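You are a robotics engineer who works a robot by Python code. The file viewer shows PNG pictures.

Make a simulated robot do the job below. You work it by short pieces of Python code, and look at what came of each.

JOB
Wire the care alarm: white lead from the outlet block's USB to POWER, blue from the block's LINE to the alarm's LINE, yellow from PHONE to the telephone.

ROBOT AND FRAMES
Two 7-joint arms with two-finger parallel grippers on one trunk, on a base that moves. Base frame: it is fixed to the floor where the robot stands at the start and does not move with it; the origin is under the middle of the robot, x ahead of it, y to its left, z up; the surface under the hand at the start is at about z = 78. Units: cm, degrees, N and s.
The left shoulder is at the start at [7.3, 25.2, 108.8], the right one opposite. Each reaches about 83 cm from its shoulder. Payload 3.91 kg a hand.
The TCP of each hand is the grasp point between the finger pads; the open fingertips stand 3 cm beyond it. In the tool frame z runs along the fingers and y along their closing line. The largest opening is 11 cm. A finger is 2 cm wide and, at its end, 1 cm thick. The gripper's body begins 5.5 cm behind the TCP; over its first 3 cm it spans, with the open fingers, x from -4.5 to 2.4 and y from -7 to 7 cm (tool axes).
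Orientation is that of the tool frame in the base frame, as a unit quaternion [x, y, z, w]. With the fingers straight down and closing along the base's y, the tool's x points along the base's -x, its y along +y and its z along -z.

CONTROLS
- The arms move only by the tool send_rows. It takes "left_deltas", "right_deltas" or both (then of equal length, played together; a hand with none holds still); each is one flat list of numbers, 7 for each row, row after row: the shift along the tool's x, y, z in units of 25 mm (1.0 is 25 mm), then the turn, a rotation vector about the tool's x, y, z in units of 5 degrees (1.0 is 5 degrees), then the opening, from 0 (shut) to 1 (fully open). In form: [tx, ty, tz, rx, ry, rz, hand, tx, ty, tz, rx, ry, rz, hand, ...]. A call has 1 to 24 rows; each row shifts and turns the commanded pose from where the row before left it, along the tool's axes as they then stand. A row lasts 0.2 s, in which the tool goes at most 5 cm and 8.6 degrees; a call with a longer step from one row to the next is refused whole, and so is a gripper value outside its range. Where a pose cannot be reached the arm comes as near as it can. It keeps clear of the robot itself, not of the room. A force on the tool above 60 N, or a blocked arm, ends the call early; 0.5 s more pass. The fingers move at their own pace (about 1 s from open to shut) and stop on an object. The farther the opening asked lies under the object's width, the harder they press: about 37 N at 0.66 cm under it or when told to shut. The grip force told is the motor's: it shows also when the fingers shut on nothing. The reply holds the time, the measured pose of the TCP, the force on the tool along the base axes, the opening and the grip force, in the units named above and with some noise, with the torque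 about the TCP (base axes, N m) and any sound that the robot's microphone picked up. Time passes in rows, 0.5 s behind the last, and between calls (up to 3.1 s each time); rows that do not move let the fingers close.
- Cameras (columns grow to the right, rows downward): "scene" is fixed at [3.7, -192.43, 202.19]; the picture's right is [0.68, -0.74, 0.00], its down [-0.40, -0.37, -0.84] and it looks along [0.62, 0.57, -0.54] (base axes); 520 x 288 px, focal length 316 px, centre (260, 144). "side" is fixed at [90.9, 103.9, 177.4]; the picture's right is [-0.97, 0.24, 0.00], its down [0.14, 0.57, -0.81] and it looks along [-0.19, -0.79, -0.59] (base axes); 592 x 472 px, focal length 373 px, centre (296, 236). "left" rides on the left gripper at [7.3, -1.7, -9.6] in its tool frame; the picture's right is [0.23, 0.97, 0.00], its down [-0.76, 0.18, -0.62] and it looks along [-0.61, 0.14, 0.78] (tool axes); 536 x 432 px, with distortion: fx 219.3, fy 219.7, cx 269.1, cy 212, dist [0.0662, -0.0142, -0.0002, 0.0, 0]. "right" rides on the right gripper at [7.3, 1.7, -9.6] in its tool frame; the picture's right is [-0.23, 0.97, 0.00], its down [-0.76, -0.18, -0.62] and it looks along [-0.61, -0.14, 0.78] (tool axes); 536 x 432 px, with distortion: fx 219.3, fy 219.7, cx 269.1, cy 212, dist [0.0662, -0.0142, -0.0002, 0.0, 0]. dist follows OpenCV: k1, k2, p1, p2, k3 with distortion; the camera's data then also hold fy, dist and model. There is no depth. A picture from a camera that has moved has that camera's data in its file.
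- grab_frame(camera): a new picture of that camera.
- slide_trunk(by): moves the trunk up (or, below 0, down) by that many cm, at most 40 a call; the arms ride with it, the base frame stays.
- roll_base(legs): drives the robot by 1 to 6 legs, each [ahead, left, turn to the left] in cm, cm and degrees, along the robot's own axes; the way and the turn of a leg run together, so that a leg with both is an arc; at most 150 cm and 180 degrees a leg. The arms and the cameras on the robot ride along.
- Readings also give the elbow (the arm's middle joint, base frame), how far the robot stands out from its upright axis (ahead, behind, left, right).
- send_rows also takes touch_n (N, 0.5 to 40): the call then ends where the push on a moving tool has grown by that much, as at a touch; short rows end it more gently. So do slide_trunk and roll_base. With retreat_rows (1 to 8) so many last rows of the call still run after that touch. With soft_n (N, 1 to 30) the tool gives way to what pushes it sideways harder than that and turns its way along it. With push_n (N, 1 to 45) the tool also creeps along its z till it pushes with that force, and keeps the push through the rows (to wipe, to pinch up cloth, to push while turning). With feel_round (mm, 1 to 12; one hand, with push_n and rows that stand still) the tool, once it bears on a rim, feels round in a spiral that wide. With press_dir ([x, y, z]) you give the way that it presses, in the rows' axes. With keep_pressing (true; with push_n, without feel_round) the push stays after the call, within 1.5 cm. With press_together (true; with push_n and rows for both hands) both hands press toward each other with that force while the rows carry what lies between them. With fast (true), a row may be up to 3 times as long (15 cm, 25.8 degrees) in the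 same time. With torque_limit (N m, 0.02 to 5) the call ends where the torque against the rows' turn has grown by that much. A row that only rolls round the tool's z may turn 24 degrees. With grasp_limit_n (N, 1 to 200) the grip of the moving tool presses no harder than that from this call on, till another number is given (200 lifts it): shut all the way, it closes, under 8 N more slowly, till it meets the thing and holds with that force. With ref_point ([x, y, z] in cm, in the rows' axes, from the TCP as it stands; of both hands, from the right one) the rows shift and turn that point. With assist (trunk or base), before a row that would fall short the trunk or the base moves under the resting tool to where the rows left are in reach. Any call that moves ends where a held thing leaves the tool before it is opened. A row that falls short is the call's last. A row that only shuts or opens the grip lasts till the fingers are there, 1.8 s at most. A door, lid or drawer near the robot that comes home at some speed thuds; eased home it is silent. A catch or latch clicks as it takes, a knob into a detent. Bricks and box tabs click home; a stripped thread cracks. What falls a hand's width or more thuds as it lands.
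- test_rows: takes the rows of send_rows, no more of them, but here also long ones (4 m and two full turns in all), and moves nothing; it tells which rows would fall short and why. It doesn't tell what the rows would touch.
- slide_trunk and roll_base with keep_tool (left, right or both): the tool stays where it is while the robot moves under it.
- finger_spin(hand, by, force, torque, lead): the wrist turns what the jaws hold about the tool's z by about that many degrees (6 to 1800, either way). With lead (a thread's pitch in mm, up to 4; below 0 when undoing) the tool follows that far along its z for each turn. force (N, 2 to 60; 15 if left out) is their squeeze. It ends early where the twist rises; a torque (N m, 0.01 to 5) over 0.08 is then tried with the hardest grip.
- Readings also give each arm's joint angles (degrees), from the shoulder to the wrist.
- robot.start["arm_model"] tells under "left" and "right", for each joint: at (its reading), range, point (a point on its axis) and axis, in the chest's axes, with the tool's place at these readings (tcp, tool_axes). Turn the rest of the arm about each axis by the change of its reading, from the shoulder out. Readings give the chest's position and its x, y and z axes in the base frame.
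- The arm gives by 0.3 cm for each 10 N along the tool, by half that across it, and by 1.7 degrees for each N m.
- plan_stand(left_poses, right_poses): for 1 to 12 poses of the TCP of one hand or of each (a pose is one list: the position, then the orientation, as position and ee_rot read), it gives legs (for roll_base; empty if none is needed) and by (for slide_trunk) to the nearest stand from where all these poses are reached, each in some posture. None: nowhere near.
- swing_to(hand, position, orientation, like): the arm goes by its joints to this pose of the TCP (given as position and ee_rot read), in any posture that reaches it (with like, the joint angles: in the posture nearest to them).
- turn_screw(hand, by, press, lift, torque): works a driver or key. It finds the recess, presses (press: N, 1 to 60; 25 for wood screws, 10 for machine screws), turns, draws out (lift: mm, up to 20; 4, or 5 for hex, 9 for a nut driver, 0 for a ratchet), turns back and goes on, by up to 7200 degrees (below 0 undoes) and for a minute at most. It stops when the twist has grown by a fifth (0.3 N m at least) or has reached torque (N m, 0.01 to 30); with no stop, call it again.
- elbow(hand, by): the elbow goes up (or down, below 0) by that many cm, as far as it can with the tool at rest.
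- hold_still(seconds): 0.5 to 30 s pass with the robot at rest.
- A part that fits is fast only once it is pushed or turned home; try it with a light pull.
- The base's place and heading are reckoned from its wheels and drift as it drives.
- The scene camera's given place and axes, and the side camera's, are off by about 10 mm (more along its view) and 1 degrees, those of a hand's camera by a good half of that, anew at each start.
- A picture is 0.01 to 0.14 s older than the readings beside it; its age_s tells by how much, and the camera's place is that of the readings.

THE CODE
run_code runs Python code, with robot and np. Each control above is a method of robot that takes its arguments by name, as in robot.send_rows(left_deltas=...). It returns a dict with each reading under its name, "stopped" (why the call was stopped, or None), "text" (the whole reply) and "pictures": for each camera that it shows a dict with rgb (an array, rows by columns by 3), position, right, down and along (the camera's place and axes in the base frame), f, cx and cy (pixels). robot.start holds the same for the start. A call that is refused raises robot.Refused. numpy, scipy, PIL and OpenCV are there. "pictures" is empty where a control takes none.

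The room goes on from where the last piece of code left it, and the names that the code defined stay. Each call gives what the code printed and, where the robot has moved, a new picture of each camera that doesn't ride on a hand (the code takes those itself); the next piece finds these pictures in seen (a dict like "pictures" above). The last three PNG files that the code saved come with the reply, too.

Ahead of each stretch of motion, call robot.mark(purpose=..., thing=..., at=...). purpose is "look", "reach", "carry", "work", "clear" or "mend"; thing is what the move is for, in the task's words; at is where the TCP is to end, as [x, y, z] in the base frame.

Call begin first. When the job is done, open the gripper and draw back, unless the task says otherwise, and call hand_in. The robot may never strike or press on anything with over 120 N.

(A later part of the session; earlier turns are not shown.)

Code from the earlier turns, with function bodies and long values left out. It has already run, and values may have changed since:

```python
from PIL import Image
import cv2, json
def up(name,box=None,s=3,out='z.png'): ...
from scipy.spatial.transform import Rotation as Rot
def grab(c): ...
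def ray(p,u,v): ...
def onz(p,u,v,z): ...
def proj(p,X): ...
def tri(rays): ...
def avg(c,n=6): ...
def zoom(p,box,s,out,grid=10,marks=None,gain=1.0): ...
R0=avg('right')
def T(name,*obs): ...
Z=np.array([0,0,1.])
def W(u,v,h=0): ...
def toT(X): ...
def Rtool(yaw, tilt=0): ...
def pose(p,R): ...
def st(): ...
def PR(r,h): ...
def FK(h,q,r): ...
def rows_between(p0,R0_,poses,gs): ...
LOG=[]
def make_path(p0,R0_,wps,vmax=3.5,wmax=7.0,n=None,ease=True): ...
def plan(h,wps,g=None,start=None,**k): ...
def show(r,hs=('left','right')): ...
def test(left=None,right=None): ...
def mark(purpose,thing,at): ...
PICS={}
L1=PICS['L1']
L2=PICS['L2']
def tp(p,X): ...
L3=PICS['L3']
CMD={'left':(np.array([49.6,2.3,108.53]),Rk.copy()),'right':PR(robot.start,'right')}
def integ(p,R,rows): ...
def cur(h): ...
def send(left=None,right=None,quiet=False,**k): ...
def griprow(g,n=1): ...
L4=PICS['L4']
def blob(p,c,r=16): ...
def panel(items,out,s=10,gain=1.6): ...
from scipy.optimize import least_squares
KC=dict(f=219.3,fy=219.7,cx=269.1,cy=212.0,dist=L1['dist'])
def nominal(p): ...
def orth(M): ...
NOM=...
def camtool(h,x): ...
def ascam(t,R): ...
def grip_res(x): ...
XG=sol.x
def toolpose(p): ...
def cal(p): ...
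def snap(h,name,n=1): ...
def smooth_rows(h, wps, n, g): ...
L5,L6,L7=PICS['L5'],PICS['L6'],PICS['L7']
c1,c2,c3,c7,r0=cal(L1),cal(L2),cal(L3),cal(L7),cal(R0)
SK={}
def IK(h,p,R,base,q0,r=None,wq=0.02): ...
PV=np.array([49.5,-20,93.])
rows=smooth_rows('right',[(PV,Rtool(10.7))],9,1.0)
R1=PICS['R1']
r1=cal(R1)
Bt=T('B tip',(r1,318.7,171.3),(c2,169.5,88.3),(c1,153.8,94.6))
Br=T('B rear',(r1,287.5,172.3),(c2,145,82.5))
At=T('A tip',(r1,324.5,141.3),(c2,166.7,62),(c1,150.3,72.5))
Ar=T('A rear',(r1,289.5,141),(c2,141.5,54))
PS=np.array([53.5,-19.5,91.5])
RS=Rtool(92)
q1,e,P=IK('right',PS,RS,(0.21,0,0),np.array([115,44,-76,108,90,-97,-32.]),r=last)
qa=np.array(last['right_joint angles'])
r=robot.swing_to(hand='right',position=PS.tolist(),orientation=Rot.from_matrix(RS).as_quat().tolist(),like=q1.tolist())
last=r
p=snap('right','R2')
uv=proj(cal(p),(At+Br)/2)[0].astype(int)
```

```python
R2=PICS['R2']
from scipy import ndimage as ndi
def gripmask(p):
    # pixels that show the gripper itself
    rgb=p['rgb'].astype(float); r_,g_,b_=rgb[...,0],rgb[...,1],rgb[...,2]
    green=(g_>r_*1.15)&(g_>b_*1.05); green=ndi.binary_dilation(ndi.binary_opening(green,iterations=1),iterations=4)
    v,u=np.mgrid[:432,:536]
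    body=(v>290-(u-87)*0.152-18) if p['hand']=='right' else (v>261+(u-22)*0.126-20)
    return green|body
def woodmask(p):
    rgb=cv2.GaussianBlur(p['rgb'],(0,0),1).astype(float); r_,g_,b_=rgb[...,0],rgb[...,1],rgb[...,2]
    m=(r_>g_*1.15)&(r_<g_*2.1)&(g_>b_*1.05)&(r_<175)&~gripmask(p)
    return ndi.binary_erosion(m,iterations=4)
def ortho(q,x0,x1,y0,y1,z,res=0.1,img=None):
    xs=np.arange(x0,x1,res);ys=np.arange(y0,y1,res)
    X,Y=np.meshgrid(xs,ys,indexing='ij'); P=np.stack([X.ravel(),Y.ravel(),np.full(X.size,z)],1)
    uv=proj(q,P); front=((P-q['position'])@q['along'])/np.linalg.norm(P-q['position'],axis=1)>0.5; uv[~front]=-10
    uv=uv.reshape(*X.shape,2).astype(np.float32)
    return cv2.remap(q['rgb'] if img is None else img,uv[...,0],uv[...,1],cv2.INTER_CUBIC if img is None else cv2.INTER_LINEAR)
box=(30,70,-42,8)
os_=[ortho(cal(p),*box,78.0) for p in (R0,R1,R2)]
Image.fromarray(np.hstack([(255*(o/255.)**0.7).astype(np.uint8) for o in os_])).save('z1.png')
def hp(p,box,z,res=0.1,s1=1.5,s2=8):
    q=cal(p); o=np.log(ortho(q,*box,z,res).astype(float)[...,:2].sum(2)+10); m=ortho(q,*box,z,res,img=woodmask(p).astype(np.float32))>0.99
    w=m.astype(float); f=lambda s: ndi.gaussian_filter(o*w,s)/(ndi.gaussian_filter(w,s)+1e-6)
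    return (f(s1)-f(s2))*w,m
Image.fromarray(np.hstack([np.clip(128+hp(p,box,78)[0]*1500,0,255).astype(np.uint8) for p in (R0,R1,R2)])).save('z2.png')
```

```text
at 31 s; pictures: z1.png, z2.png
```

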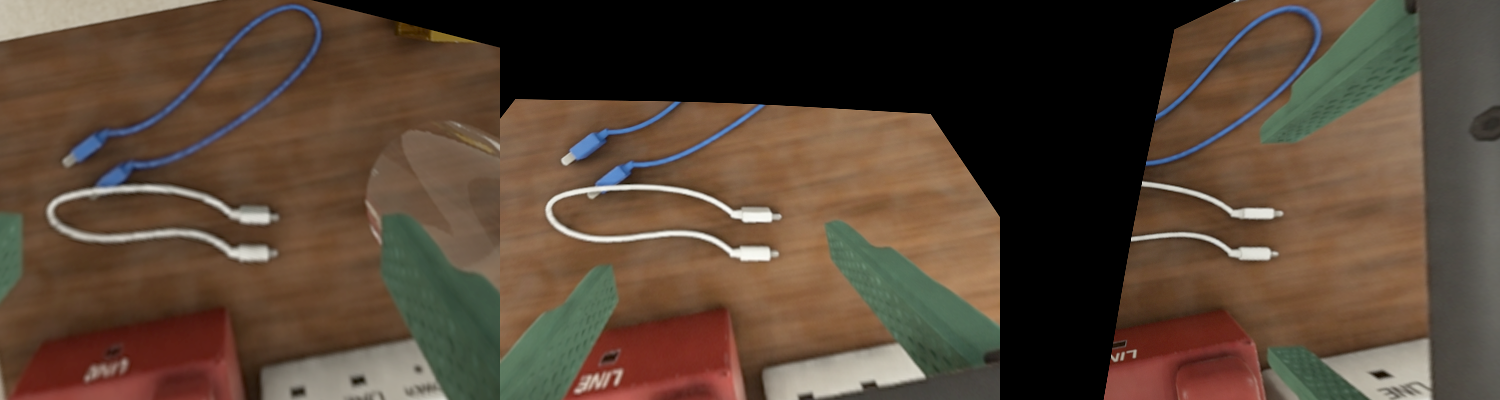

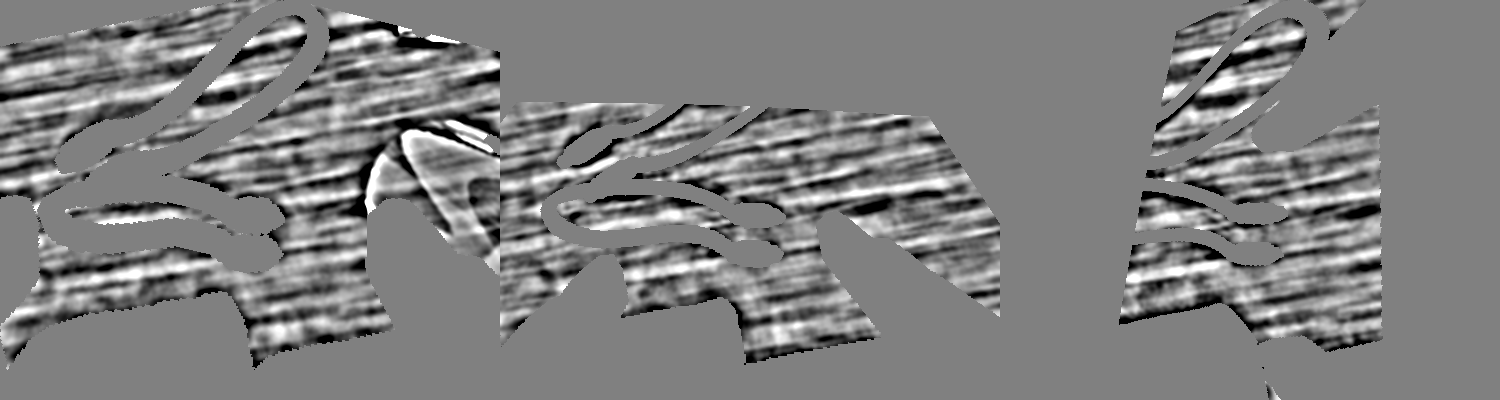

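```python
def match(pa,pb,box,z,res=0.1,hw=25,sr=10,step=25,ex=None,minc=0.6):
    A,ma=hp(pa,box,z,res);B,mb=hp(pb,box,z,res); out=[]
    if ex is not None:
        X,Y=np.meshgrid(np.arange(box[0],box[1],res),np.arange(box[2],box[3],res),indexing='ij'); e=ex(X,Y); ma&=~e; mb&=~e
    qa,qb=cal(pa),cal(pb)
    for i in range(hw+sr,A.shape[0]-hw-sr,step):
        for j in range(hw+sr,A.shape[1]-hw-sr,step):
            a=A[i-hw:i+hw,j-hw:j+hw];m=ma[i-hw:i+hw,j-hw:j+hw]
            if (m&mb[i-hw:i+hw,j-hw:j+hw]).mean()<0.55: continue
            b=B[i-hw-sr:i+hw+sr,j-hw-sr:j+hw+sr];m2=mb[i-hw-sr:i+hw+sr,j-hw-sr:j+hw+sr]
            cc=lambda x,y: cv2.matchTemplate(x.astype(np.float32),y.astype(np.float32),cv2.TM_CCORR)
            C=cc(b*m2,a*m)/np.sqrt(cc(b*b*m2,m)*cc(m2,a*a*m)+1e-12)
            k=np.unravel_index(C.argmax(),C.shape)
            if C.max()<minc or min(k)<1 or max(k)>2*sr-1: continue
            c=C[k[0]-1:k[0]+2,k[1]-1:k[1]+2]
            g=np.array([c[2,1]-c[0,1],c[1,2]-c[1,0]])/2
            H=-np.array([[c[2,1]+c[0,1]-2*c[1,1],(c[2,2]+c[0,0]-c[0,2]-c[2,0])/4],[0,c[1,2]+c[1,0]-2*c[1,1]]]);H[1,0]=H[0,1]
            if np.linalg.eigvalsh(H)[0]<=0: continue
            d=np.array(k)-sr+np.clip(np.linalg.solve(H,g),-1,1)
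            mm=m&mb[i-hw:i+hw,j-hw:j+hw]; ci,cj=ndi.center_of_mass(mm)
            Xa=np.array([box[0]+(i-hw+ci)*res,box[2]+(j-hw+cj)*res,z]);Xb=Xa+np.r_[d*res,0]
            Wm=np.linalg.cholesky(H/H.trace()).T/0.04
            out.append((pa,proj(qa,Xa)[0],pb,proj(qb,Xb)[0],Wm,d*res,C.max(),Xa))
    return out
exd=lambda X,Y:(np.hypot(X-51,Y-3)<13)
M=match(R0,R1,box,78,ex=exd)+match(R1,R2,box,78)+match(R0,R2,box,78,ex=exd)
print(len(M))
def und(uv):
    K=np.array([[219.3,0,269.1],[0,219.7,212],[0,0,1]])
    xy=cv2.undistortPointsIter(np.array([[uv]],float),K,np.array(KC['dist'],float),None,None,(3,50,1e-9))[0,0]; return np.r_[xy,1]
PT=[[(R0,(246.7,223)),(R1,(201.3,236))],[(R0,(349.5,214.2)),(R2,(199.7,248.5))]]
def refit(M,PT,x0,z0=78):
    Mu=[(m[0]['tool'],und(m[1]),m[2]['tool'],und(m[3]),m[4],m[0]['hand'],m[2]['hand']) for m in M]
    def f(x):
        C={'left':camtool('left',x[:6]),'right':camtool('right',x[6:12])}; z=x[23]; res=[]
        for (pa,Ra),a,(pb,Rb_),b,Wm,ha,hb in Mu:
            oa=pa+Ra@C[ha][0];da=Ra@C[ha][1]@a;ob=pb+Rb_@C[hb][0];db=Rb_@C[hb][1]@b
            e=(oa+da*(z-oa[2])/da[2]-ob-db*(z-ob[2])/db[2])[:2]; e=Wm@e; res+=list(e/np.sqrt(1+e@e/9)*0.4)
        return np.r_[grip_res(x[:23]),res,(z-78)/0.5]
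    s=least_squares(f,np.r_[x0[:23],z0]); return s
s=refit(M,PT,XG); print(s.x[6:12],s.x[12:]); print(np.sqrt(np.diag(np.linalg.inv(s.jac.T@s.jac))))
n=len(grip_res(XG)); print('grip rms',s.fun[:n].std(),'match rms',s.fun[n:].std()/0.4)
for m in M[::4]: print(m[7],m[5],round(m[6],2))
```

```text
146
[-0.43  0.08  0.23  0.25  0.67  0.19] [ 0.92  2.97  0.06 -0.02  2.27 -6.41  2.5   4.56 -5.55  5.4  -6.41 77.7 ]
[0.03 0.06 0.09 0.15 0.12 0.09 0.02 0.06 0.09 0.05 0.07 0.08 0.01 0.08 0.02 0.03 0.05 0.09 0.03 0.05 0.1  0.06 0.09 0.1 ]
grip rms 0.6925763175067599 match rms 0.7525277235882822
[ 41.82 -38.51  78.  ] [0.15 0.03] 0.88
[ 43.88 -15.73  78.  ] [0.08 0.03] 0.96
[ 45.95 -38.61  78.  ] [0.17 0.06] 0.97
[ 45.95 -16.05  78.  ] [0.08 0.07] 0.97
[ 47.71 -18.42  78.  ] [ 0.18 -0.04] 0.89
[ 50.71 -13.    78.  ] [ 0.07 -0.02] 0.91
[ 56.24 -36.26  78.  ] [0.1 0.1] 0.94
[ 56.17 -11.47  78.  ] [ 0.08 -0.07] 0.95
[ 57.86 -23.63  78.  ] [0.11 0.22] 0.91
[ 58.59 -13.43  78.  ] [0.07 0.13] 0.95
[ 60.95 -13.55  78.  ] [0.06 0.09] 0.95
[ 63.07 -13.69  78.  ] [0.06 0.1 ] 0.89
[ 43.22 -21.06  78.  ] [ 0.26 -0.32] 0.9
[ 46.14 -23.48  78.  ] [ 0.23 -0.29] 0.86
[ 46.7  -13.47  78.  ] [ 0.28 -0.28] 0.96
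[ 48.28 -23.41  78.  ] [0.12 0.05] 0.87
[ 48.31 -13.46  78.  ] [ 0.28 -0.33] 0.94
[ 51.08 -20.93  78.  ] [ 0.17 -0.03] 0.9
[50.25 -8.64 78.  ] [ 0.33 -0.47] 0.96
[ 53.27 -21.28  78.  ] [ 0.21 -0.07] 0.93
[ 56.38 -23.6   78.  ] [ 0.25 -0.21] 0.95
[ 58.47 -27.68  78.  ] [ 0.34 -0.16] 0.88
[ 58.42 -18.49  78.  ] [ 0.25 -0.14] 0.89
[58.96 -9.24 78.  ] [ 0.27 -0.17] 0.93
[ 60.95 -11.05  78.  ] [ 0.24 -0.31] 0.9
[62.68 -8.59 78.  ] [ 0.23 -0.26] 0.88
[ 35.61 -23.38  78.  ] [ 0.38 -0.13] 0.96
[ 38.92 -20.47  78.  ] [0.31 0.03] 0.94
[ 46.58 -20.6   78.  ] [ 0.41 -0.31] 0.97
[ 46.17 -11.07  78.  ] [ 0.38 -0.3 ] 0.97
[ 48.34 -11.59  78.  ] [ 0.37 -0.32] 0.97
[ 53.58 -11.58  78.  ] [ 0.34 -0.22] 0.94
[ 56.09 -11.28  78.  ] [ 0.33 -0.21] 0.96
[ 57.81 -21.22  78.  ] [ 0.53 -0.05] 0.82
[ 58.47 -11.07  78.  ] [ 0.33 -0.2 ] 0.95
[ 60.95 -11.05  78.  ] [ 0.3  -0.24] 0.91
[ 62.46 -10.93  78.  ] [ 0.25 -0.36] 0.9
at 31 s; pictures: none, as the robot has not moved
```

```python
XG=s.x[:23]; ZT=s.x[23]; CAL={'left':camtool('left',XG[:6]),'right':camtool('right',XG[6:12])}
mark('reach','white lead',PS)
r=robot.roll_base(legs=[[9.3,2.2,11]],keep_tool='right'); last=r; LOG.append(r); show(r)
print(r['stands out'])
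CMD['left']=PR(r,'left'); 
p=snap('right','R3'); print(p['tool'][0]); 
zoom(p,(0,0,536,300),2,'z1.png',grid=20,gain=1.2)
R3=p
Mb=match(R2,R3,box,ZT); print(len(Mb)); print(np.array([np.r_[m[7][:2],m[5]] for m in Mb])[::4])
```

```text
t 33.8 stopped None
left p [ 47.33  36.02 119.08] T [-9.87 54.8  41.08] head 11.3 z [ 0.14  0.03 -0.99] F [-0.5, 0.9, -0.3] op 4.94 gf 0.0 
   q [156.4, 48.3, -83.5, 102.4, 115.5, -111.7, 60.5] elb [26.14, 55.13, 123.35]
right p [ 53.29 -19.48  91.49] T [-14.31  -0.84  13.49] head 91.8 z [ 0. -0. -1.] F [0.2, 0.7, 0.7] op 10.99 gf 0.0 
   q [111.9, 70.1, -76.5, 130.3, 90.9, -95.9, -21.1] elb [40.32, -47.56, 107.31]
[] [9.18, 3.36, 10.9] [14.49, 4.09, 109.7]
[47.6, 30.6, 55.1, 62.4]
[ 53.38 -19.76  91.35]
75
[[ 33.43 -21.19  -0.41  -0.1 ]
 [ 35.74 -23.23  -0.4   -0.14]
 [ 35.46 -14.21  -0.37  -0.14]
 [ 41.34 -23.21  -0.41  -0.1 ]
 [ 43.27 -21.08  -0.39  -0.15]
 [ 46.39 -20.72  -0.41  -0.14]
 [ 46.3  -10.84  -0.32  -0.16]
 [ 47.87 -20.97  -0.39  -0.17]
 [ 48.44 -11.04  -0.33  -0.18]
 [ 50.89 -13.15  -0.34  -0.23]
 [ 53.56 -25.97  -0.43  -0.19]
 [ 53.49 -11.    -0.33  -0.3 ]
 [ 56.33 -23.58  -0.4   -0.24]
 [ 55.95 -11.04  -0.33  -0.24]
 [ 58.44 -26.06  -0.42  -0.28]
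 [ 58.66 -16.02  -0.35  -0.19]
 [ 58.45  -6.08  -0.3   -0.26]
 [ 60.95 -11.05  -0.3   -0.34]
 [ 62.57 -10.82  -0.29  -0.33]]
at 34 s; pictures: scene, side, R3.png, z1.png
```

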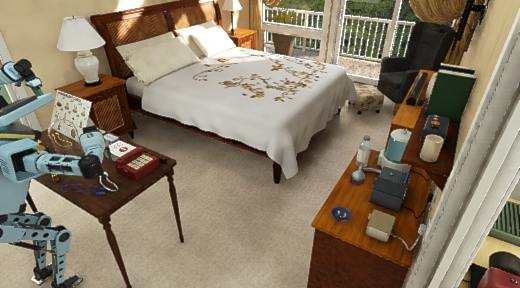

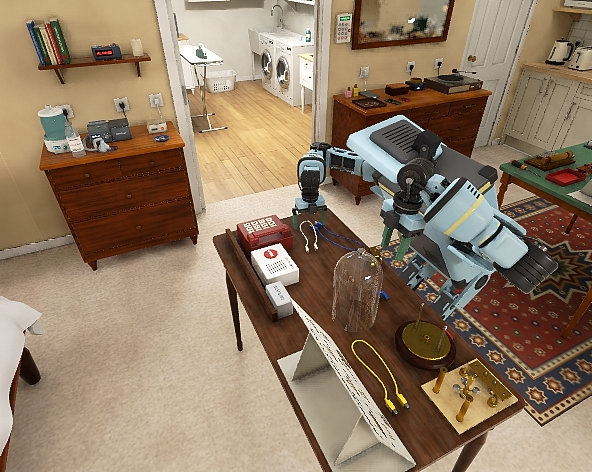

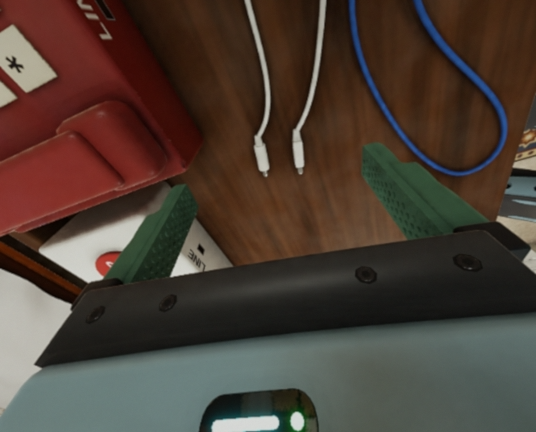

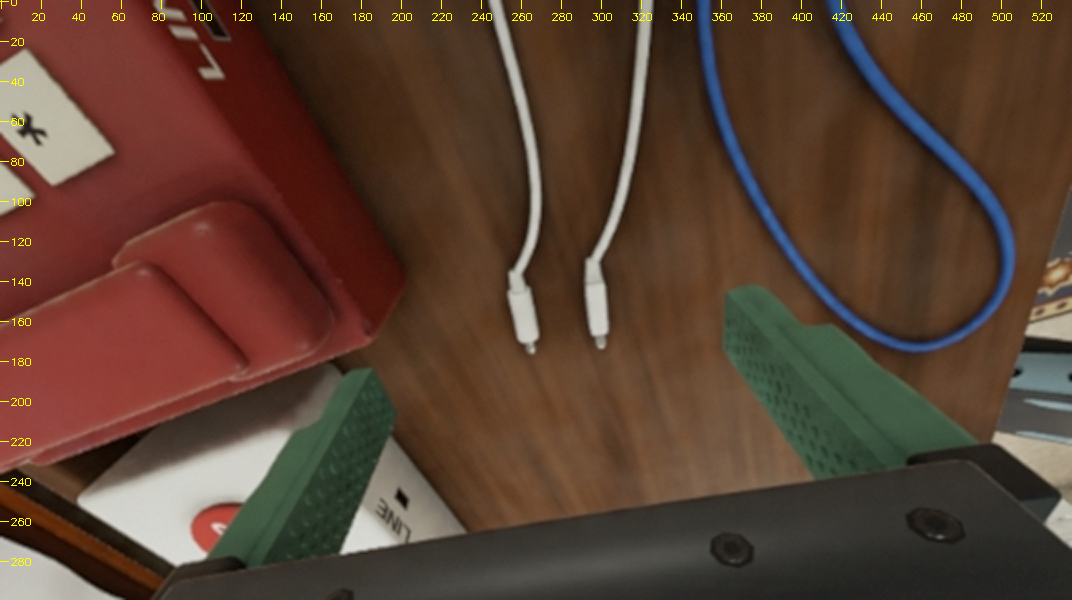

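```python
def rigid(M):
    c=np.mean([m[7] for m in M],0)
    def f(x):
        Rz=Rot.from_euler('z',x[2],degrees=True).as_matrix(); r=[]
        for m in M:
            e=(Rz@(m[7]-c)+c-m[7])[:2]+x[:2]-m[5]; e=m[4]@e; r+=list(e/np.sqrt(1+e@e/9))
        return np.array(r)
    s=least_squares(f,np.zeros(3)); print('rigid',s.x,'about',c,'rms',s.fun.std())
    Rz=Rot.from_euler('z',s.x[2],degrees=True).as_matrix(); return Rz,c-Rz@c+np.r_[s.x[:2],0]
def shiftpics(ps,Rz,t):
    for p in ps: p['tool']=(Rz@p['tool'][0]+t,Rz@p['tool'][1])
Rz,t=rigid(Mb)
OLD=[R0,R1,R2,L1,L2,L3,L4,L5,L6,L7,PICS['L8']]
shiftpics(OLD,Rz,t)
DOME_HOME=Rz@np.array([49.93,2.49,106.2])+t; DOME_PARK=Rz@np.array([49.35,22.35,106.2])+t
r0,r1,r2,r3=[cal(p) for p in (R0,R1,R2,R3)]
Bt=T('B tip',(r1,318.7,171.3),(r2,264.3,177.3))
Bc=T('B body',(r1,299.7,172),(r2,260,158))
Ac=T('A body',(r1,302.8,140.7),(r2,296.3,153))
print(onz(r1,287.5,172.3,ZT+.6),onz(r1,311.8,171.6,ZT+.6))
d=Bt-Bc; hB=np.degrees(np.arctan2(d[1],d[0])); print(hB)
hB=89.6; RB=Rtool(hB); aB=-RB[:,0]
GB=np.r_[(Bc-aB*0.25)[:2],ZT+3.1]
CMD['right']=R3['tool']
mark('reach','white lead, its round power plug',GB)
rows=smooth_rows('right',[(GB+[0,0,3.2],RB)],6,0.27)
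if test(right=rows):
    r=send(right=rows)
    p=snap('right','R4'); print(p['tool'][0],GB); zoom(p,(220,110,370,230),9,'z1.png',gain=1.1,marks=proj(cal(p),[Bt,Bc,Ac]))
```

```text
rigid [-0.36 -0.2  -0.33] about [ 50.1  -15.44  77.7 ] rms 0.29794617930217937
B tip [ 54.99 -14.43  78.1 ] [0.02 0.02]
B body [ 55.01 -16.77  77.96] [0.07 0.07]
A body [ 51.   -16.68  78.29] [0.09 0.09]
[ 54.85 -18.25  78.3 ] [ 54.9  -15.29  78.3 ]
90.36439748219053
TEST 6 every row is in reach
t 35.3 stopped None
right p [ 54.94 -16.67  84.09] T [-12.17   1.62   6.09] head 89.5 z [-0. -0. -1.] F [-0.4, 0.3, 0.8] op 2.96 gf 0.0 
   q [103.6, 63.5, -81.0, 125.5, 80.1, -89.4, -17.1] elb [42.9, -45.08, 103.85]
["right joints allow a turn about the tool's z of: [190.0, -150.0]"] [9.19, 3.37, 10.9] [14.49, 4.09, 109.7]
  meas-cmd [-0.07  0.35  0.09] [-0.16  0.   -0.09]
[ 55.01 -16.83  84.13] [ 55.01 -17.02  80.8 ]
at 35 s; pictures: scene, side, R4.png, z1.png
```

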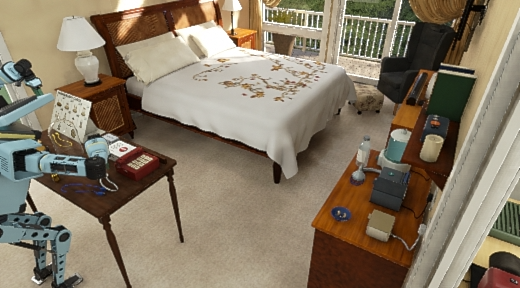

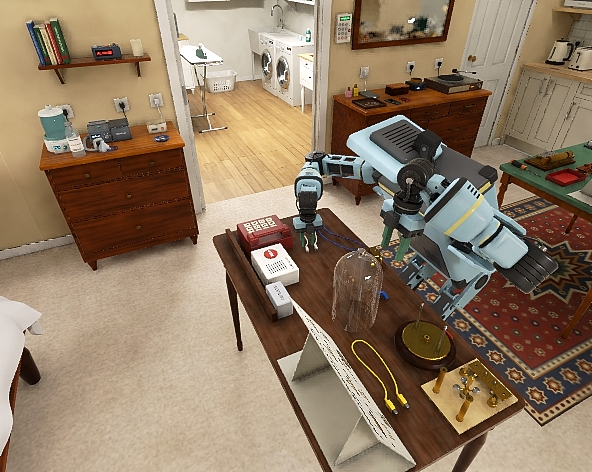

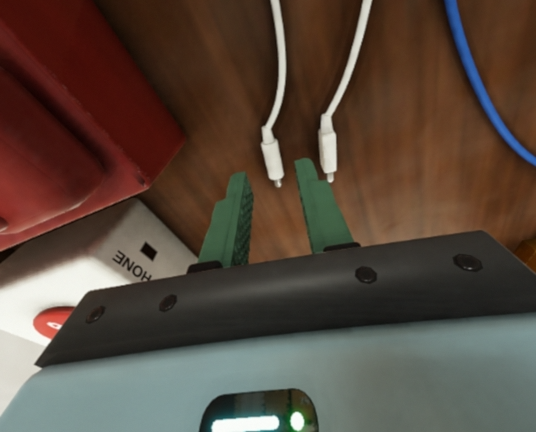

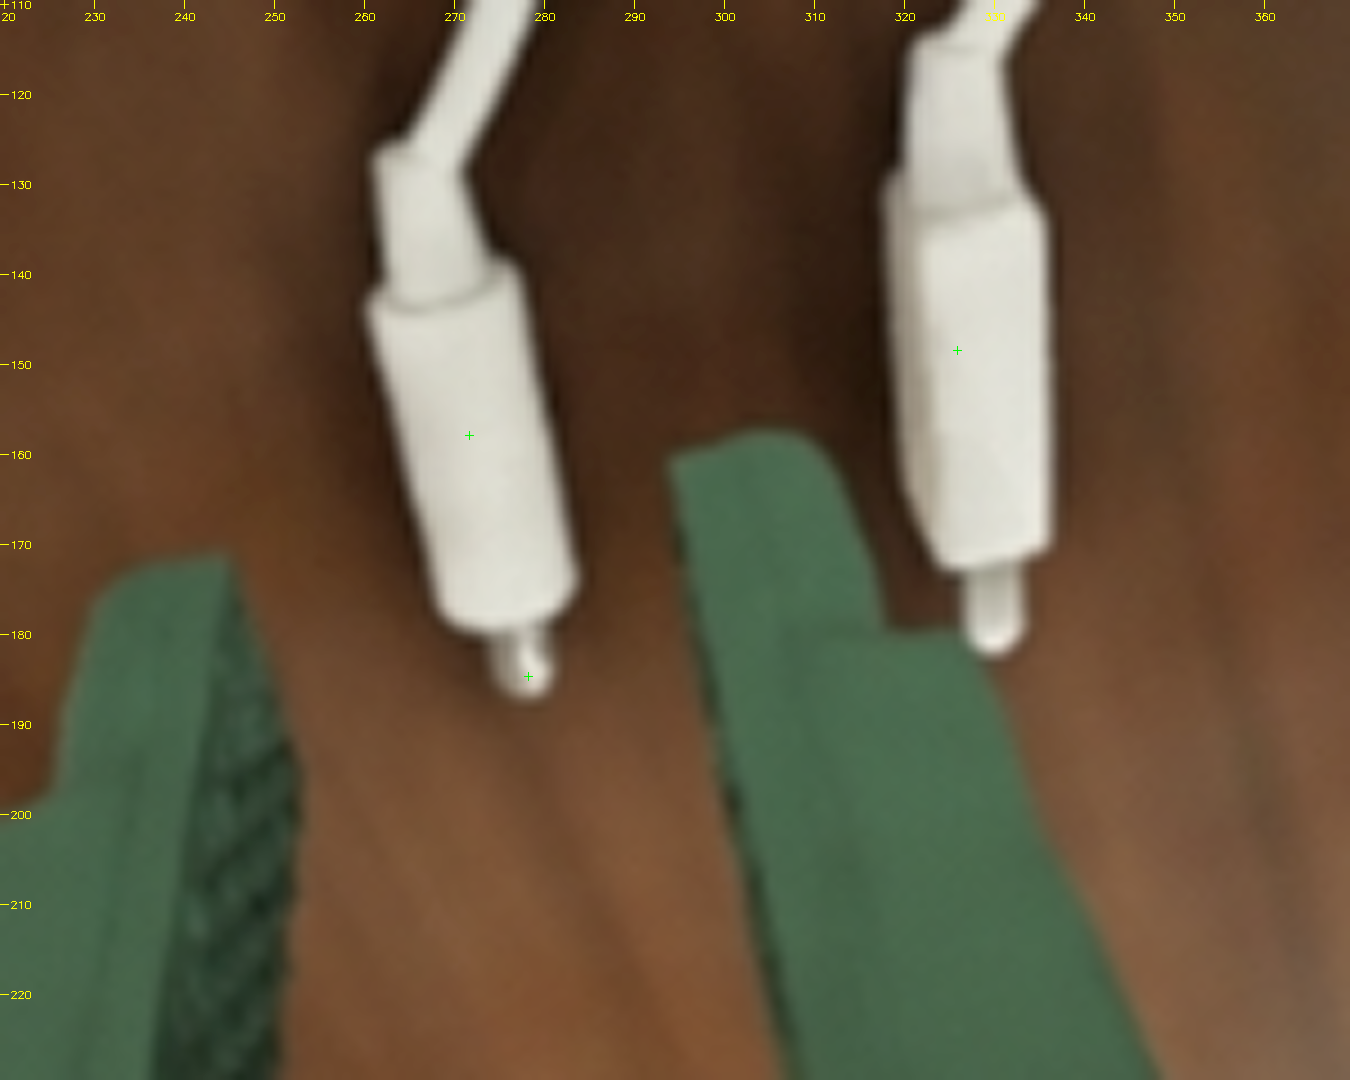

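```python
R4=PICS['R4']; r4=cal(R4); CMD['right']=R4['tool']
for z in (78.1,78.3,78.5): print(onz(r4,268.7,140.5,z),onz(r4,276,175.5,z),onz(r4,278,184,z))
GB=np.array([54.97,-17.05,ZT+2.8])
rows=plan('right',[(GB+[0,0,1.0],RB),(GB,RB)],g=0.25,vmax=0.7)
r=send(right=rows,touch_n=2.5)
p=snap('right','R5'); print(p['tool'][0]); zoom(p,(220,130,370,250),9,'z1.png',gain=1.1,marks=proj(cal(p),tp(p,[[0,0,2.4],[-2.7,0,2.4]])))
```

```text
[ 54.91 -18.16  78.1 ] [ 54.99 -15.3   78.1 ] [ 54.99 -14.49  78.1 ]
[ 54.89 -18.23  78.3 ] [ 54.97 -15.41  78.3 ] [ 54.98 -14.61  78.3 ]
[ 54.88 -18.31  78.5 ] [ 54.96 -15.52  78.5 ] [ 54.96 -14.73  78.5 ]
t 37.5 stopped stopped in row 7 (right hand): the force on the tool changed by as much as was asked; the commanded pose now lies on the row's line, as far along as the tool got
right p [ 54.98 -17.09  81.05] T [-12.21   1.2    3.05] head 89.5 z [ 0. -0. -1.] F [-0.5, 0.0, 1.0] op 2.76 gf 0.0 
   q [99.8, 63.7, -82.4, 124.4, 75.9, -85.9, -17.9] elb [42.37, -45.41, 102.94]
["right joints allow a turn about the tool's z of: [190.0, -150.0]", "stopped in row 7 (right hand): the force on the tool changed by as much as was asked; the commanded pose now lies on the row's line, as far along as the tool got"] [9.19, 3.36, 10.9] [14.47, 4.08, 109.7]
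  cmd reset to measured; was [ 54.97 -17.05  80.5 ]
[ 55.06 -17.28  80.89]
at 38 s; pictures: scene, side, R5.png, z1.png
```

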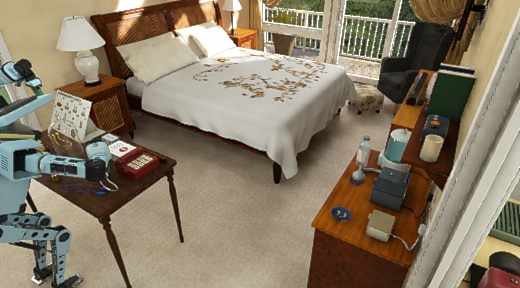

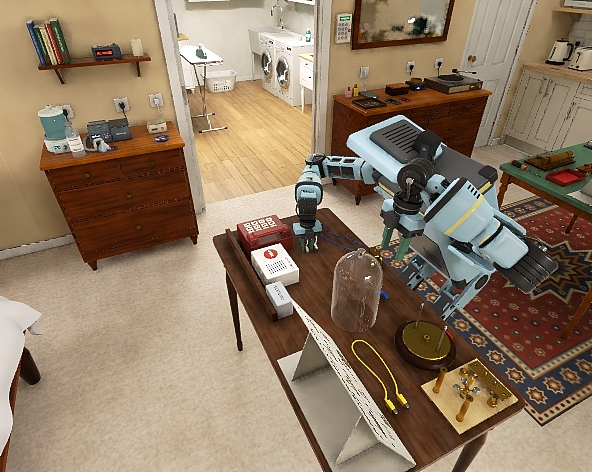

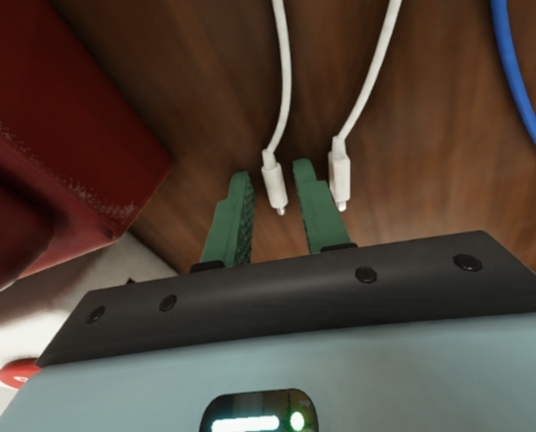

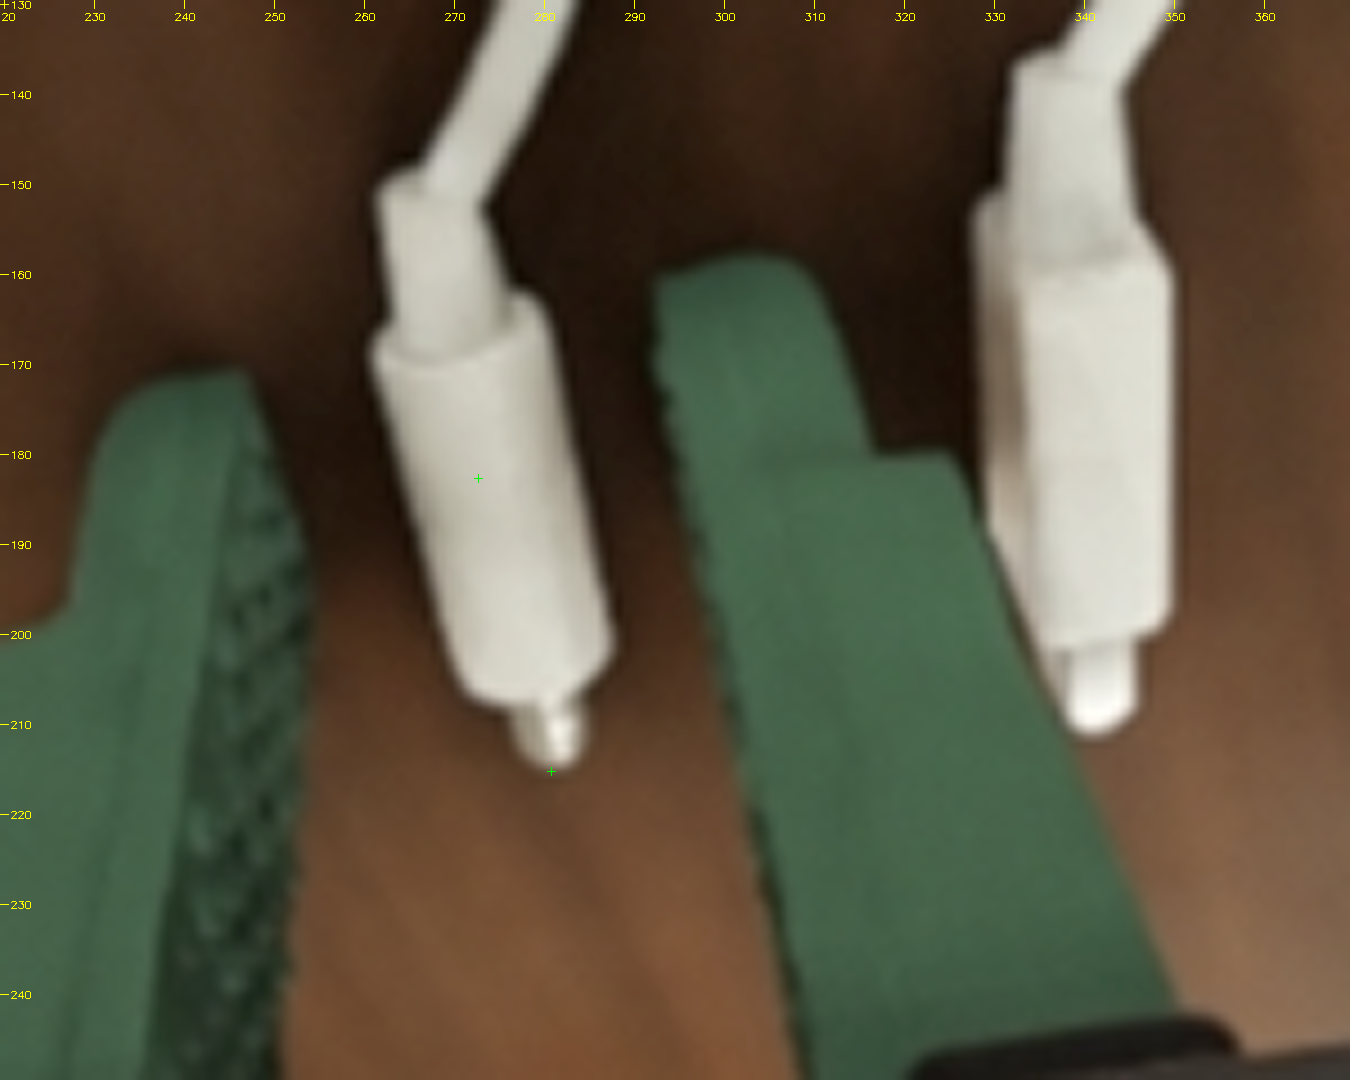

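```python
R5=PICS['R5']
rd={'R0':robot.start}
for r_ in LOG:
    pass
reads={'R0':([38.8,-18.96,109.02]),'R1':[49.56,-19.94,92.77],'R2':[53.6,-19.51,91.52],'R3':[53.29,-19.48,91.49],'R4':[54.94,-16.67,84.09],'R5':[54.98,-17.09,81.05]}
for k,p in zip(reads,(R0,R1,R2,R3,R4,R5)):
    pt,Rt=toolpose(p); print(k,np.array(p['position'])-np.array(reads[k])-Rt@[7.3,1.7,-9.6], Rt.T@(np.array(p['position'])-np.array(reads[k])),np.degrees(Rot.from_matrix(Rt@Rtool(0).T).as_rotvec()))
print(last['right_ee_rot'],Rot.from_matrix(R5['tool'][1]).as_quat()*1000)
print(FK('right',last['right_joint angles'],last)[0][-1])
print(seen.keys(), last['pictures'].keys())
```

```text
R0 [0.19 0.03 0.08] [ 7.11  1.73 -9.68] [-0.    0.   -0.11]
R1 [0.06 0.05 0.18] [ 7.23  1.74 -9.78] [ 0.05  0.24 10.85]
R2 [-0.01 -0.03 -0.06] [ 7.33  1.71 -9.54] [ 0.21  0.12 92.08]
R3 [ 0.05 -0.09 -0.06] [ 7.39  1.65 -9.54] [-0.12  0.07 91.9 ]
R4 [0.04 0.04 0.12] [ 7.26  1.66 -9.72] [-0.01  0.19 89.55]
R5 [ 0.05 -0.   -0.08] [ 7.3   1.65 -9.52] [-0.03 -0.08 89.48]
[-0.704, 0.71, -0.001, 0.0] [-703.92  710.28   -0.22    0.62]
[ 55.02 -17.11  80.96]
dict_keys(['scene', 'side']) dict_keys([])
at 38 s; pictures: none, as the robot has not moved
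```

```python
NOM['right']=(np.array([7.3,1.7,-9.6]),NOM['right'][1]); NOM['left']=(np.array([7.3,-1.7,-9.6]),NOM['left'][1])
CALbak=dict(CAL)
RP=dict(zip(reads,(R0,R1,R2,R3,R4,R5)))
for k,p in RP.items(): p['read']=np.array(reads[k]); p['tool']=toolpose(p)
b2=(40,66,-30,-4)
MA=match(R0,R1,box,ZT,ex=exd)+match(R1,R2,box,ZT)+match(R0,R2,box,ZT,ex=exd)
MB=match(R3,R4,b2,ZT,hw=18,step=18)+match(R4,R5,b2,ZT,hw=18,step=18)+match(R3,R5,b2,ZT,hw=18,step=18)
print(len(MA),len(MB))
for w in (0,0.5,1):
    for p in RP.values():
        pt,Rt=toolpose(p); p['tool']=((1-w)*pt+w*p['read'],Rt)
    s=refit(MA+MB,PT,XG); n=len(grip_res(XG))
    print(w,'cost',round(s.cost,1),s.x[6:12],s.x[12:16],'z',s.x[23],'grip',s.fun[:n].std().round(2),'A',(s.fun[n:n+2*len(MA)].std()/0.4).round(2),'B',(s.fun[n+2*len(MA):].std()/0.4).round(2))
```

```text
146 131
0 cost 62.6 [-0.36  0.24  0.08  0.24  0.58  0.15] [0.93 2.99 0.12 0.02] z 77.98338016815042 grip 0.7 A 0.72 B 1.22
0.5 cost 57.3 [-0.37  0.23  0.09  0.17  0.68  0.18] [0.93 2.99 0.12 0.02] z 77.96209611383556 grip 0.69 A 0.74 B 1.11
1 cost 66.4 [-0.39  0.22  0.09  0.11  0.79  0.22] [0.94 2.99 0.12 0.01] z 77.92262493214159 grip 0.71 A 0.9 B 1.16
at 38 s; pictures: none, as the robot has not moved
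```

```python
for p in RP.values():
    pt,Rt=toolpose(p); p['tool']=(.5*pt+.5*p['read'],Rt)
s=refit(MA+MB,PT,XG); XG=s.x[:23]; ZT=77.97; CAL={'left':camtool('left',XG[:6]),'right':camtool('right',XG[6:12])}; print(CAL['right'][0],CAL['left'][0])
for p in OLD[3:]: p['tool']=toolpose(p)
Rz,t=rigid(match(R2,R3,box,ZT)+match(R2,R4,box,ZT)+match(R1,R4,box,ZT)); shiftpics(OLD,Rz,t); DR=(Rz,t)
def snap(h,name,n=1):
    p=avg(h,n); p['hand']=h; pt,Rt=toolpose(p); p['read']=np.array(last[h+'_position']); p['tool']=(.5*pt+.5*p['read'],Rt); p['base']=last['robot x, y, heading']; p['op']=last[h+'_opening']; PICS[name]=p; return p
r0,r1,r2,r3,r4,r5=[cal(p) for p in (R0,R1,R2,R3,R4,R5)]; c1,c2,c3,c7=[cal(p) for p in (L1,L2,L3,L7)]
def dark(p,uv,r=6,bright=False):
    g=p['rgb'].astype(float).sum(2); x0,y0=int(round(uv[0]))-r,int(round(uv[1]))-r
    a=g[y0:y0+2*r+1,x0:x0+2*r+1]; bg=np.median(np.r_[a[0],a[-1],a[:,0],a[:,-1]]); w=np.clip((bg-a)/(bg-a.min())-0.35,0,0.4)
    lab,_=ndi.label(w>0); k=lab[np.unravel_index(a.argmin(),a.shape)]; w=w*(lab==k); cy,cx=ndi.center_of_mass(w); return x0+cx,y0+cy
SK['PHONE']=T('PHONE',(r0,*dark(r0,(324,222.3),4)),(r4,*dark(r4,(148.5,251),11)))
SK['LINE']=T('LINE',(r0,*dark(r0,(349.5,214.2),4)),(r2,*dark(r2,(199.7,248.5),6)),(r3,*dark(r3,(201,248),6)))
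SK['POWER']=T('POWER',(c7,103,154.2),(r0,*dark(r0,(377,206),3)),(c3,231,173.3))
T('PHONE l',(c2,177.2,157.2),(c7,27.5,150.5),(r0,324,222.3)); T('LINE l',(c7,65.8,152.3),(r0,349.5,214.2))
SK['bLINE']=T('bLINE',(c1,252.7,190.5),(c2,277.2,197.3),(c7,173.8,200.3))
SK['TEL']=T('TEL',(r1,201.3,236),(r0,246.7,223),(c2,69.5,114.7))
for k,v in SK.items(): print(k,toT(v))
CMD['right']=(np.array([55.0,-17.09,81.02]),R5['tool'][1])
r=send(right=griprow(0))
p=snap('right','R6'); zoom(p,(230,130,330,240),10,'z1.png',gain=1.1,marks=proj(cal(p),tp(p,[[0,0,2.4],[-2.7,0,2.4]])))
```

```text
[ 7.15  1.28 -9.68] [ 7.23 -1.4  -8.69]
rigid [-0.39 -0.16 -0.33] about [ 50.34 -15.9   77.97] rms 0.6917349007427661
PHONE [ 65.89 -12.9   81.69] [0.05 0.05]
LINE [64.86 -7.36 81.62] [0.01 0.01 0.01]
POWER [63.84 -1.73 81.65] [0.23 0.11 0.24]
PHONE l [ 66.09 -12.91  81.58] [0.04 0.14 0.18]
LINE l [64.99 -7.36 81.6 ] [0.15 0.15]
bLINE [71.04  8.66 81.65] [0.07 0.09 0.13]
TEL [ 62.41 -29.96  81.26] [0.12 0.16 0.26]
PHONE [-0.71  3.29  3.69]
LINE [-0.69  8.92  3.62]
POWER [-0.65 14.64  3.65]
bLINE [ 8.35 23.52  3.65]
bUSB [ 8.53 29.27  2.95]
TEL [ -7.3  -12.83   3.26]
t 38.0 stopped None
right p [ 54.93 -17.05  81.02] T [-12.25   1.25   3.02] head 89.5 z [ 0. -0. -1.] F [0.1, -0.8, 0.0] op 1.03 gf 36.6 
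   q [99.8, 63.6, -82.4, 124.6, 75.9, -86.0, -17.7] elb [42.24, -45.21, 103.09]
["right joints allow a turn about the tool's z of: [190.0, -150.0]"] [9.19, 3.37, 11.0] [14.48, 4.09, 109.7]
  meas-cmd [-0.07  0.04  0.  ] [-0.11 -0.01  0.03]
at 38 s; pictures: scene, side, z1.png
```

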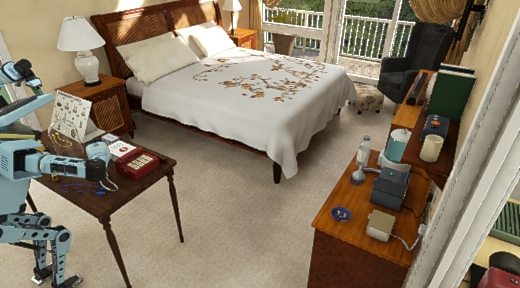

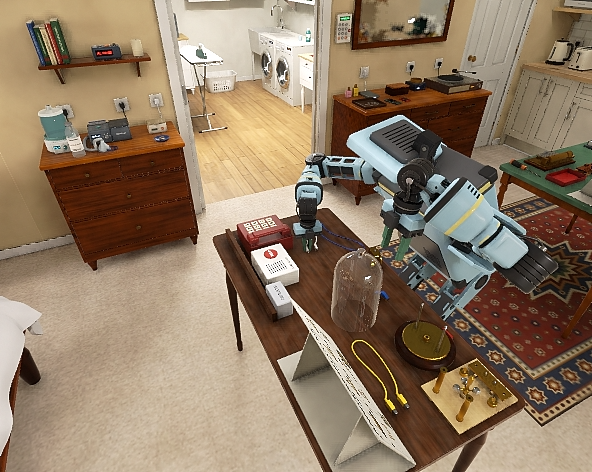

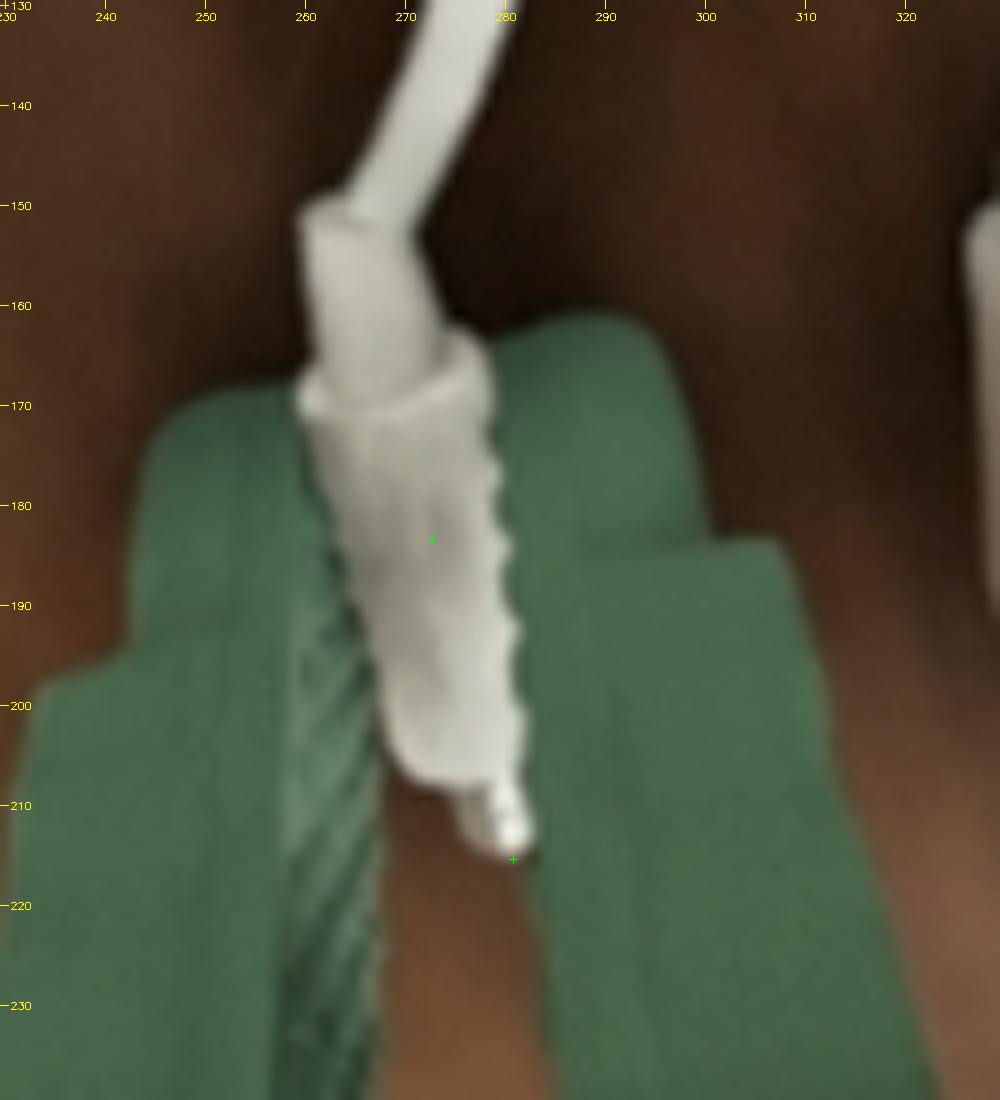

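```python
H=10.4; TH=np.radians(H); U=np.array([np.cos(TH),np.sin(TH),0]);V=np.array([-np.sin(TH),np.cos(TH),0]); O=np.array([66.5,-16.2,78]); RI=Rtool(H)
SK['POWER']=np.array([63.82,-1.72,81.62])
tipB=np.array([-2.55,-0.08,2.42])
def tcp_for(tip_world,tip,R=None): R=RI if R is None else R; return tip_world-R@tip
P1=tcp_for(SK['POWER']-2.2*U-4.3*V+0.2*Z,tipB)
mark('carry','white lead, its round plug to POWER',tcp_for(SK['POWER']+0.9*U,tipB))
c=CMD['right'][0]
rows=smooth_rows('right',[(c+[0,0.8,2.2],Rtool(85)),(np.array([56.3,-11.5,84.4]),Rtool(45)),(P1,RI)],16,0)
print(np.abs(rows[:,3:6]).max())
if test(right=rows):
    r=send(right=rows)
    p=snap('right','R7'); q=cal(p); zoom(p,(0,0,536,300),2,'z1.png',grid=20,gain=1.1); zoom(p,(220,150,400,265),7,'z2.png',gain=1.0,marks=proj(q,[SK['POWER'],SK['LINE'],SK['PHONE'],tp(p,tipB)[0]]))
```

```text
1.4787928782401354
TEST 16 every row is in reach
t 41.5 stopped None
right p [59.83 -6.63 84.23] T [-4.83 10.62  6.23] head 10.4 z [ 0.01  0.01 -1.  ] F [1.1, -0.8, -0.4] op 1.03 gf 36.9 
   q [101.8, 43.2, -76.0, 110.6, 77.2, -95.1, 65.6] elb [49.17, -35.79, 100.99]
["right joints allow a turn about the tool's z of: [110.0, -240.0]"] [9.19, 3.37, 10.9] [14.49, 4.1, 109.7]
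  meas-cmd [-0.08  0.1  -0.01] [ 0.38 -0.43  0.04]
at 41 s; pictures: scene, side, z1.png, z2.png
```

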